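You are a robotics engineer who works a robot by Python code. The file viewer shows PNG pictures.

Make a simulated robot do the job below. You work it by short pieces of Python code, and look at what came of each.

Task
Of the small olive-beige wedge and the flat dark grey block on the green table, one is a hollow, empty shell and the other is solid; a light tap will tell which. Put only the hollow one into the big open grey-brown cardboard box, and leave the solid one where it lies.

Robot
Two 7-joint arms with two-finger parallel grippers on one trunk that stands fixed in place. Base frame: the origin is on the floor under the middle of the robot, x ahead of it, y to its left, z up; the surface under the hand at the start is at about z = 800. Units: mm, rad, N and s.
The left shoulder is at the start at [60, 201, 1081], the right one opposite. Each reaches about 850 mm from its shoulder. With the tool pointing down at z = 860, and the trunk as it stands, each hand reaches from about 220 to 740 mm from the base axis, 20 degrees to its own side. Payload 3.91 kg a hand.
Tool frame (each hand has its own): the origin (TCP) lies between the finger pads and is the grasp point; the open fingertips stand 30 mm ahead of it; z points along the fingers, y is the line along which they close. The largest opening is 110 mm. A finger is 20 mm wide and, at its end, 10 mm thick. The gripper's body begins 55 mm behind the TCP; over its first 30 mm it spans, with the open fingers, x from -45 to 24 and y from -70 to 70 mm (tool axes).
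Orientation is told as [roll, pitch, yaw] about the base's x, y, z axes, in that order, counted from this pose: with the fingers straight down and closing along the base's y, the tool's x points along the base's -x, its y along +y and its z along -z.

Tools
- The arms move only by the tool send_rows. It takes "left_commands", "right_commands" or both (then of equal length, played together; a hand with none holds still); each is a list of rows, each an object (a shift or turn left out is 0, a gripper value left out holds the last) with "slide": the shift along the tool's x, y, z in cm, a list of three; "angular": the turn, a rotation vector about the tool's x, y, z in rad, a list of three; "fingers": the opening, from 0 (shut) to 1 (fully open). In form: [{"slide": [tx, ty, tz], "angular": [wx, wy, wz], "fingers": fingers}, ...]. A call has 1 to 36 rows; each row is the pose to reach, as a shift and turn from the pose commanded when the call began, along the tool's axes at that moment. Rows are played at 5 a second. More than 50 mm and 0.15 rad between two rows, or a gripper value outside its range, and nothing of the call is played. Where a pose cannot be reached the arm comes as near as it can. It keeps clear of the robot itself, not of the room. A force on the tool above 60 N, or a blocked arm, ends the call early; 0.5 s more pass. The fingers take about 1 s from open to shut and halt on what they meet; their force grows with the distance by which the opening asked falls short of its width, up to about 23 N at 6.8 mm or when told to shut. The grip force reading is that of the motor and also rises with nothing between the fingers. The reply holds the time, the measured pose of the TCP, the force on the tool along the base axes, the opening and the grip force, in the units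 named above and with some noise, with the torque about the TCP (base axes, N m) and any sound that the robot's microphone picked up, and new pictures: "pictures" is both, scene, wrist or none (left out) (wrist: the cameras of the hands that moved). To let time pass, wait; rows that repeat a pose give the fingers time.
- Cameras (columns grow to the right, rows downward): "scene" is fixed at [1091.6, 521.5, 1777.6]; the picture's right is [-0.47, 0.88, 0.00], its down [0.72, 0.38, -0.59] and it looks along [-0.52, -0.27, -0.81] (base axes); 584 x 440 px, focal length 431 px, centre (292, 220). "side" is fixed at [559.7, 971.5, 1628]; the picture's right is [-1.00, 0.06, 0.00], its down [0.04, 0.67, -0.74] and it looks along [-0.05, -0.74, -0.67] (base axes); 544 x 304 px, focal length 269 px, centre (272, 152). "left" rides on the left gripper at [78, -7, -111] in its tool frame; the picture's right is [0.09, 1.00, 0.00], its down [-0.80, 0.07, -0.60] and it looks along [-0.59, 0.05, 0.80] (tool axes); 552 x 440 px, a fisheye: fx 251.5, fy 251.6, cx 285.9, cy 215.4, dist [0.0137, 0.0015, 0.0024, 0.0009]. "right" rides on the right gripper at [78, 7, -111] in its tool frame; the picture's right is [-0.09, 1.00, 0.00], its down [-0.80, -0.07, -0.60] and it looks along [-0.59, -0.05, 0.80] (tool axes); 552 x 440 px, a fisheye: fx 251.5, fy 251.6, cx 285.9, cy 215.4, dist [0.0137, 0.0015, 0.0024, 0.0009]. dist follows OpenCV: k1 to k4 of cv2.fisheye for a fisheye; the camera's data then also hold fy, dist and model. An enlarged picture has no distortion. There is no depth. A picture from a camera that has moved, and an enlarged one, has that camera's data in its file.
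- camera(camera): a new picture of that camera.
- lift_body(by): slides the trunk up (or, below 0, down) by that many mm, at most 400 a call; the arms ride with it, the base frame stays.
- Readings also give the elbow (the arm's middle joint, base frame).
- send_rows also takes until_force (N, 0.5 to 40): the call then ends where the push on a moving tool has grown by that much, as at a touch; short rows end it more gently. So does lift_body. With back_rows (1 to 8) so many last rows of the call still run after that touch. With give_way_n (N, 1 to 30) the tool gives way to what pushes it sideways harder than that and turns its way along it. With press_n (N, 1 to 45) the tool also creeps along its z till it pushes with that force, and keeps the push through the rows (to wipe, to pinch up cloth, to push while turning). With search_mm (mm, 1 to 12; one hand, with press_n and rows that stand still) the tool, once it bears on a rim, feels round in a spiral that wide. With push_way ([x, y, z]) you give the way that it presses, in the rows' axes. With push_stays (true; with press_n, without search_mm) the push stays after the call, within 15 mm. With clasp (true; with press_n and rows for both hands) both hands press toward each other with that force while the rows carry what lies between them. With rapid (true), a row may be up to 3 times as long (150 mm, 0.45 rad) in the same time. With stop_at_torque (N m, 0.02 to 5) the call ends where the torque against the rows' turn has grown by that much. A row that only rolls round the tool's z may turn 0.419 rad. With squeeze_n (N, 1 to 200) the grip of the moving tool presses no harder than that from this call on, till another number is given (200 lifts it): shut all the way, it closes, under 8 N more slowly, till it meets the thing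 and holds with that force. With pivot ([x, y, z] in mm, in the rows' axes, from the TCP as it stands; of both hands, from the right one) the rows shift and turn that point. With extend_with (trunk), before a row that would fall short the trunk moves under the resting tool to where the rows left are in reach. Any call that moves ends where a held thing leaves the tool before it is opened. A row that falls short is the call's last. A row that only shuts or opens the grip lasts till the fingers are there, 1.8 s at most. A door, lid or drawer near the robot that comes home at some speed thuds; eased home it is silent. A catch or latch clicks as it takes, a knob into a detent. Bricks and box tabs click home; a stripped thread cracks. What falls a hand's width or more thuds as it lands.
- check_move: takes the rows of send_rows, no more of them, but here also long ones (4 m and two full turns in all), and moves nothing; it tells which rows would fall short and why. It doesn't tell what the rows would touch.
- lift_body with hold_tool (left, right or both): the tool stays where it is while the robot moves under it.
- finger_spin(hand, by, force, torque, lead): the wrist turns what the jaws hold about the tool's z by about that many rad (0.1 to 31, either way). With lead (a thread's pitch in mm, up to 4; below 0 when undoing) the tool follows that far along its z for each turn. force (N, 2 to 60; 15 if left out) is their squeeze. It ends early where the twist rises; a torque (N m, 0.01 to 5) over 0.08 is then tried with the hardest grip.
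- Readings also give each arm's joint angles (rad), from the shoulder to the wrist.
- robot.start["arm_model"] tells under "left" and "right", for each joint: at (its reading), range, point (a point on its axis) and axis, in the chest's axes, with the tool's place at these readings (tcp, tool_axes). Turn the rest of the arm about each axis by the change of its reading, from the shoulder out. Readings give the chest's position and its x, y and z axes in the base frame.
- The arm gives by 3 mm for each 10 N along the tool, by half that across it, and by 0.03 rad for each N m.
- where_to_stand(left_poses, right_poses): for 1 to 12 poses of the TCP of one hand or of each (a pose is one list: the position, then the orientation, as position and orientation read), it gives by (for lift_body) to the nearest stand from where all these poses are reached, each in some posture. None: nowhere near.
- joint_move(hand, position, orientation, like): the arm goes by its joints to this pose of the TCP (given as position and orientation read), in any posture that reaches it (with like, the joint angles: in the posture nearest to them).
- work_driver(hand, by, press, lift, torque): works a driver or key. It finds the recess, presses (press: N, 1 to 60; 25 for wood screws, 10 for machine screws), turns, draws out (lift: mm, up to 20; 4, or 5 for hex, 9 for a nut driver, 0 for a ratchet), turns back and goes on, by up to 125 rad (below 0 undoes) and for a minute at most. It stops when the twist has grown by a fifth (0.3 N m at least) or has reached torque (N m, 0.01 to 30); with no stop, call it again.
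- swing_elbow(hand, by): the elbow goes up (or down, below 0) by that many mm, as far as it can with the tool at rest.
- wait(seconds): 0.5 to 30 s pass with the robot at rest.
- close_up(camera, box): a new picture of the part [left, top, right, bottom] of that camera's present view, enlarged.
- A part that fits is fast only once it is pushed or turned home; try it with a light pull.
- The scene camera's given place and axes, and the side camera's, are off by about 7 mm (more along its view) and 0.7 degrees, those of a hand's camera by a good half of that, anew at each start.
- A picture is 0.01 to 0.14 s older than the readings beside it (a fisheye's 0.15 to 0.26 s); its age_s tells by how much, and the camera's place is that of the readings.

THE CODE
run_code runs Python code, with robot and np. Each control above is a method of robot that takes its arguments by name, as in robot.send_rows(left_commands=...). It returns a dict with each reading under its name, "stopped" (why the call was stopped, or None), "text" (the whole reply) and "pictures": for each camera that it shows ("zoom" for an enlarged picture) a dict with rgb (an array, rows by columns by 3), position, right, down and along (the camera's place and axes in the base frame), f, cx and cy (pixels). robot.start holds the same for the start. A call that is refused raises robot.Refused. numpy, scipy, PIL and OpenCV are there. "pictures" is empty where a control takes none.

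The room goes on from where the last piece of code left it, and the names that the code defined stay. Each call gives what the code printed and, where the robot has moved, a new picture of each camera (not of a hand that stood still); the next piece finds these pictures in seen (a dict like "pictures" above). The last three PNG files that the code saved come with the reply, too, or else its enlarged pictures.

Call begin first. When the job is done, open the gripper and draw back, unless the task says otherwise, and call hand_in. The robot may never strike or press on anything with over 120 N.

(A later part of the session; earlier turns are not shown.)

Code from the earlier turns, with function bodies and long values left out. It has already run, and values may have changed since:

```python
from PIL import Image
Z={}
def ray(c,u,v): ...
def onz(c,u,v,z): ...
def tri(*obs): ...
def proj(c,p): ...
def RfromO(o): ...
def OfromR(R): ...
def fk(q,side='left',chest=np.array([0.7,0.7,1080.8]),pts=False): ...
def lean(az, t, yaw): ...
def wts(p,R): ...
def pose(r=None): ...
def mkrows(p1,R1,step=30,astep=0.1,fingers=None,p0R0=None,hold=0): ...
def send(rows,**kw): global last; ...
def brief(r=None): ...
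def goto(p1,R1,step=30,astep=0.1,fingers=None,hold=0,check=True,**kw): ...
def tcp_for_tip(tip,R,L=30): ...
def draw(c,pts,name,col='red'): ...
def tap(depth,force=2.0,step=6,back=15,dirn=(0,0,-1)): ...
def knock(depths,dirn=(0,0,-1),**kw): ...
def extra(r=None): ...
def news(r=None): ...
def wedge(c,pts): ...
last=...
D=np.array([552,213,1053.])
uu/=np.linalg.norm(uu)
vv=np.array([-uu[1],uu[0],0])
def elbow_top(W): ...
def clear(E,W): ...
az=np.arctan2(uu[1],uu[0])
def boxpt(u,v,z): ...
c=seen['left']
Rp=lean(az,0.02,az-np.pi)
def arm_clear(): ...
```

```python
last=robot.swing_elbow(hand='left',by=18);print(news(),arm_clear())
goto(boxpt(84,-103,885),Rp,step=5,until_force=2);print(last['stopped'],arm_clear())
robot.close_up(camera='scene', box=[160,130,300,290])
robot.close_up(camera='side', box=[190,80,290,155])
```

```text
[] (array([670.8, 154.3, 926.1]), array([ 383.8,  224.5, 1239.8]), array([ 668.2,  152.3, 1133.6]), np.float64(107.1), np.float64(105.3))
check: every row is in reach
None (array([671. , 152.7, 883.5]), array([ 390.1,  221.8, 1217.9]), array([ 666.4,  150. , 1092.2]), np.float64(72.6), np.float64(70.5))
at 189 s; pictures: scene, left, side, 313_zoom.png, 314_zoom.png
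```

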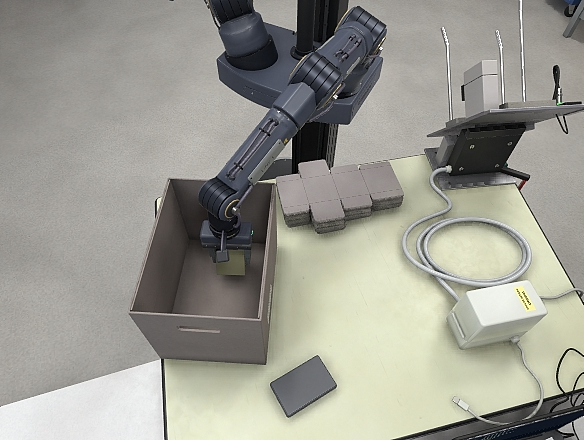

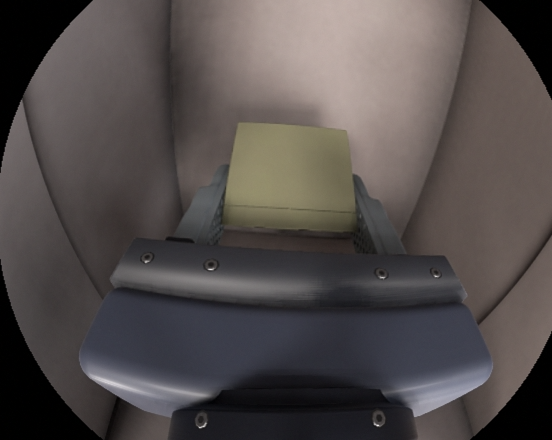

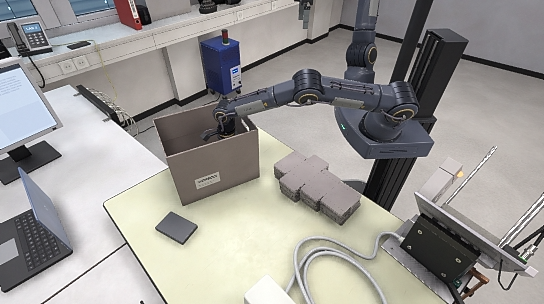

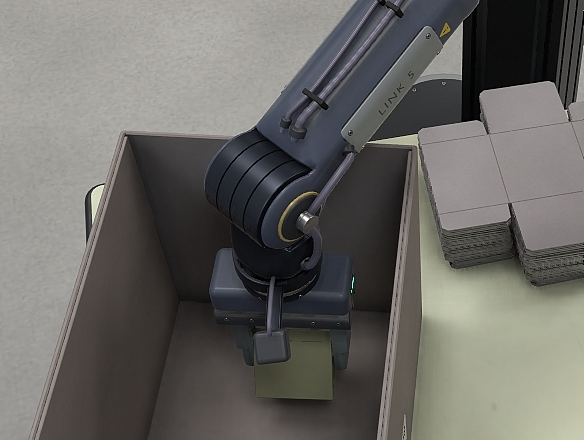

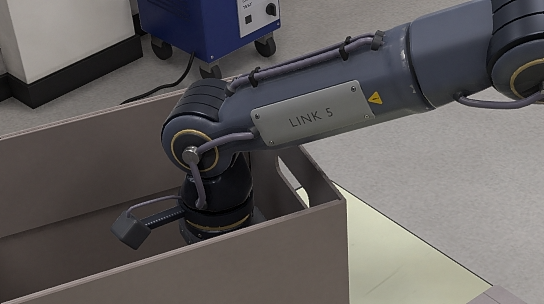

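```python
goto(boxpt(84,-103,866),Rp,step=3,until_force=2);print(last['stopped'],arm_clear())
c=robot.camera(camera='right')['pictures']['right']
u,v=proj(c,boxpt(0,-60,1070));print(u,v)
robot.close_up(camera='right', box=[int(u-45),int(v-40),int(min(u+45,552)),int(v+40)])
robot.close_up(camera='scene', box=[160,130,300,290])
robot.close_up(camera='side', box=[190,80,290,155])
```

```text
check: every row is in reach
None (array([671.8, 155. , 866.1]), array([ 392.7,  221.6, 1205.7]), array([ 666.7,  151.7, 1074. ]), np.float64(58.6), np.float64(57.3))
472.61339662635197 226.04904041432886
at 190 s; pictures: scene, left, side, 319_zoom.png, 320_zoom.png, 321_zoom.png
```

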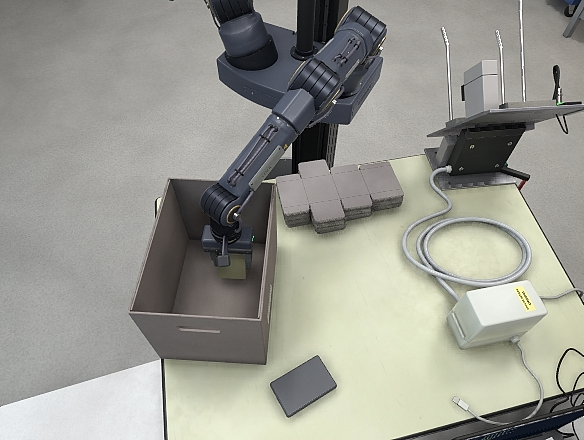

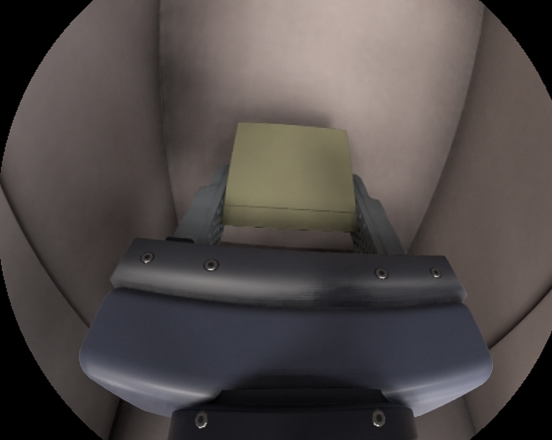

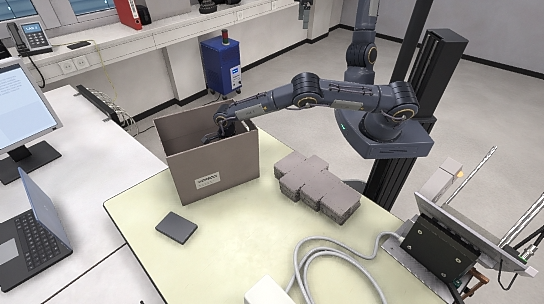

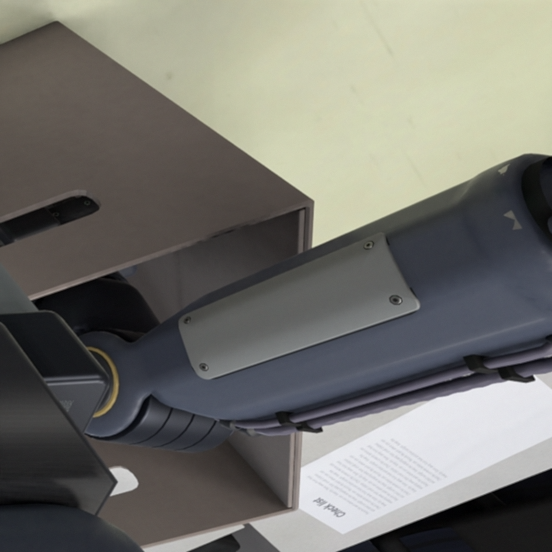

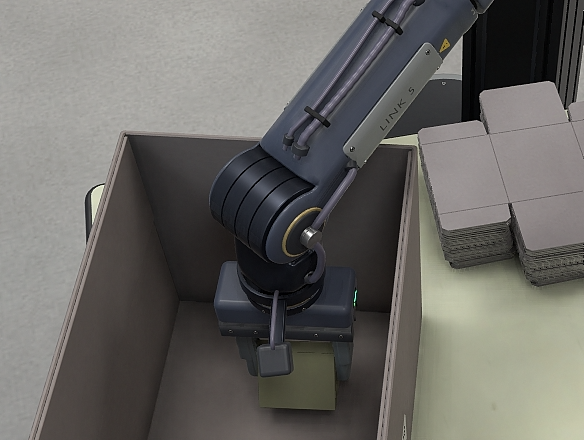

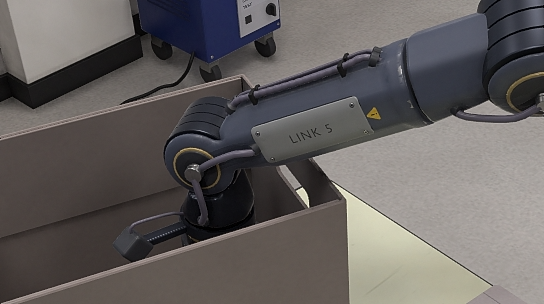

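```python
p,R=pose()
goto(p+[0,0,-8],R,step=2,until_force=2,check=False);print(last['stopped'],arm_clear())
send([{'fingers':0.80}]*5);print(last['stopped'],news(),last['left_opening'])
robot.close_up(camera='left', box=[170,70,410,260])
p,R=pose()
goto(boxpt(84,-103,960),Rp,step=8);print(last['stopped'],news(),last['left_opening'])
goto(boxpt(80,-103,1115),lean(az,0.05,az-np.pi),step=12);print(last['stopped'],news(),last['left_position'])
```

```text
None (array([671. , 155.7, 858.5]), array([ 393.6,  221.4, 1201.2]), array([ 666.5,  152.3, 1066.9]), np.float64(53.1), np.float64(51.3))
None [] 88.3
check: every row is in reach
None [] 88.3
check: every row is in reach
None [] [667.2, 151.2, 1117.7]
at 199 s; pictures: scene, left, side, 325_zoom.png
```

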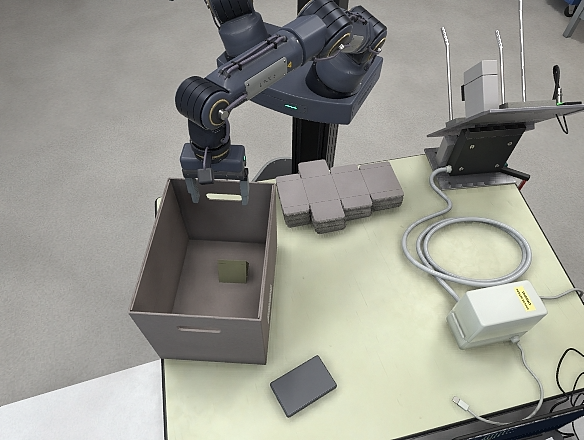

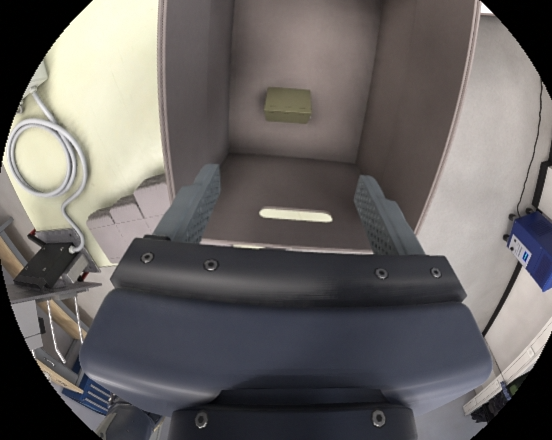

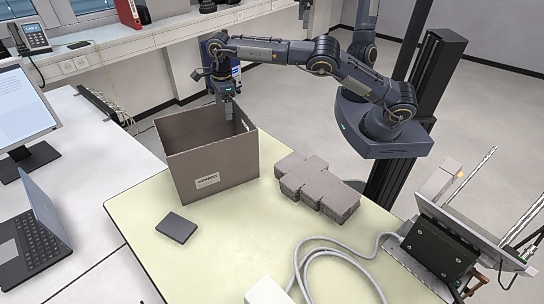

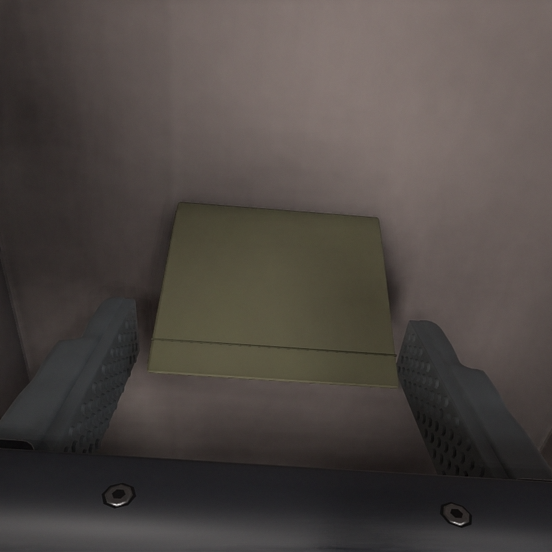

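```python
goto([540,260,1190],lean(az,0.05,-1.4),step=20,astep=0.12,fingers=1.0)
goto([380,420,1260],lean(0,0,0),step=25,astep=0.12);brief()
robot.wait(seconds=2)
a=robot.close_up(camera='scene', box=[255,340,355,425])['pictures']['zoom']
b=robot.close_up(camera='scene', box=[110,160,310,380])['pictures']['zoom']
s=robot.camera(camera='scene')['pictures']['scene']
Image.fromarray(np.hstack([Z['sb']['rgb'],a['rgb']])).save('block.png')
Image.fromarray(np.hstack([Z['sx']['rgb'],b['rgb']])).save('box.png')
Image.fromarray(np.hstack([robot.start['pictures']['scene']['rgb'],s['rgb']])).save('all.png')
```

```text
check: every row is in reach
check: every row is in reach
time_s: 205.0
left_position: [382.3, 419.3, 1258.7]
left_orientation: [0.004, 0.002, -0.005]
left_wrist_force: [0.2, 0.6, -0.5]
left_wrist_torque: [0.02, -0.02, -0.03]
left_opening: 109.9
left_grip_force: 0.1
left_joint angles: [-0.051, 0.077, -0.365, 1.361, -0.307, 1.597, -0.34]
left_elbow: [87.1, 316.3, 1456.2]
left joints allow a turn about the tool's z of: [2.618, -3.316]
chest position: [1.0, 0.6, 1140.9]
at 207 s; pictures: scene, left, side, block.png, box.png, all.png
```

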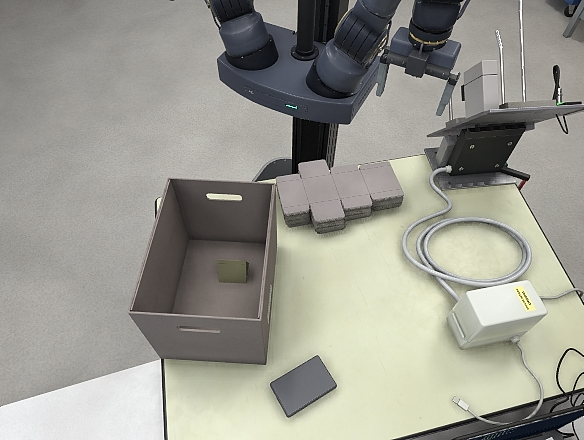

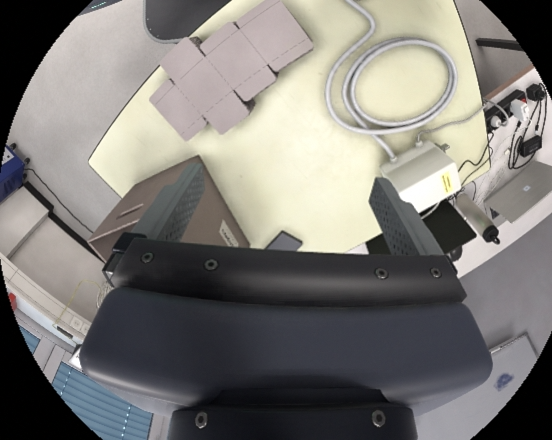

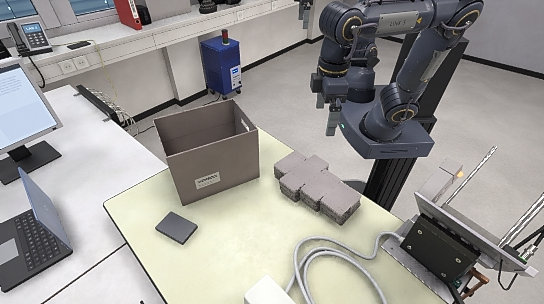

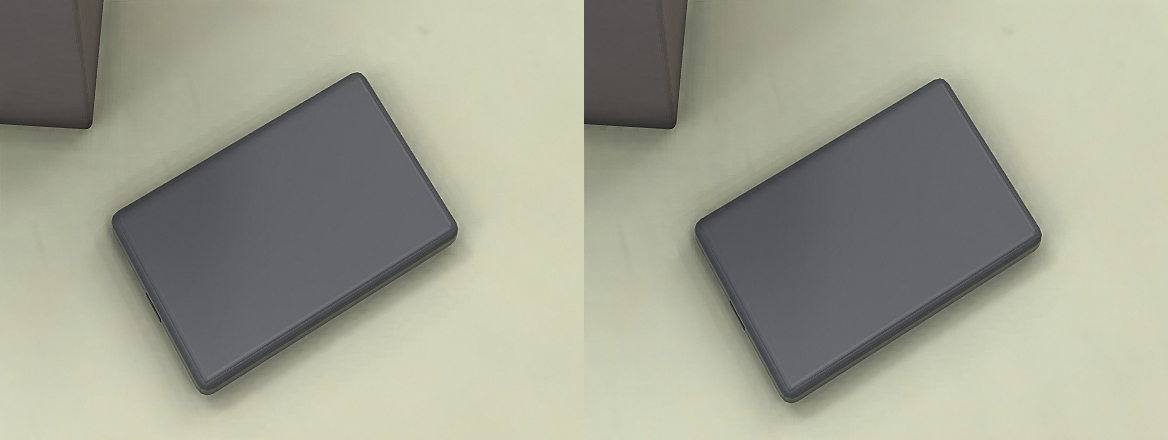

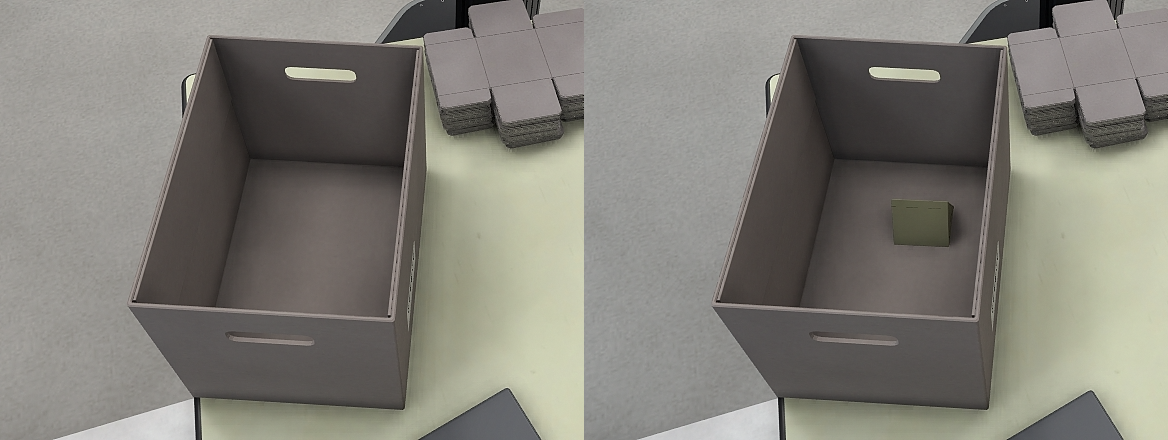

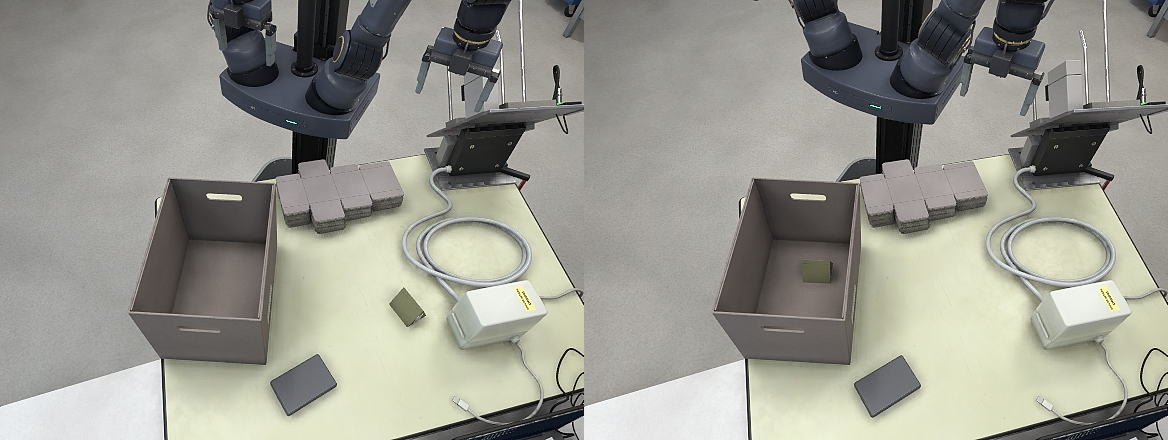

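Request:
hand_in()

```text
Handed in.
```

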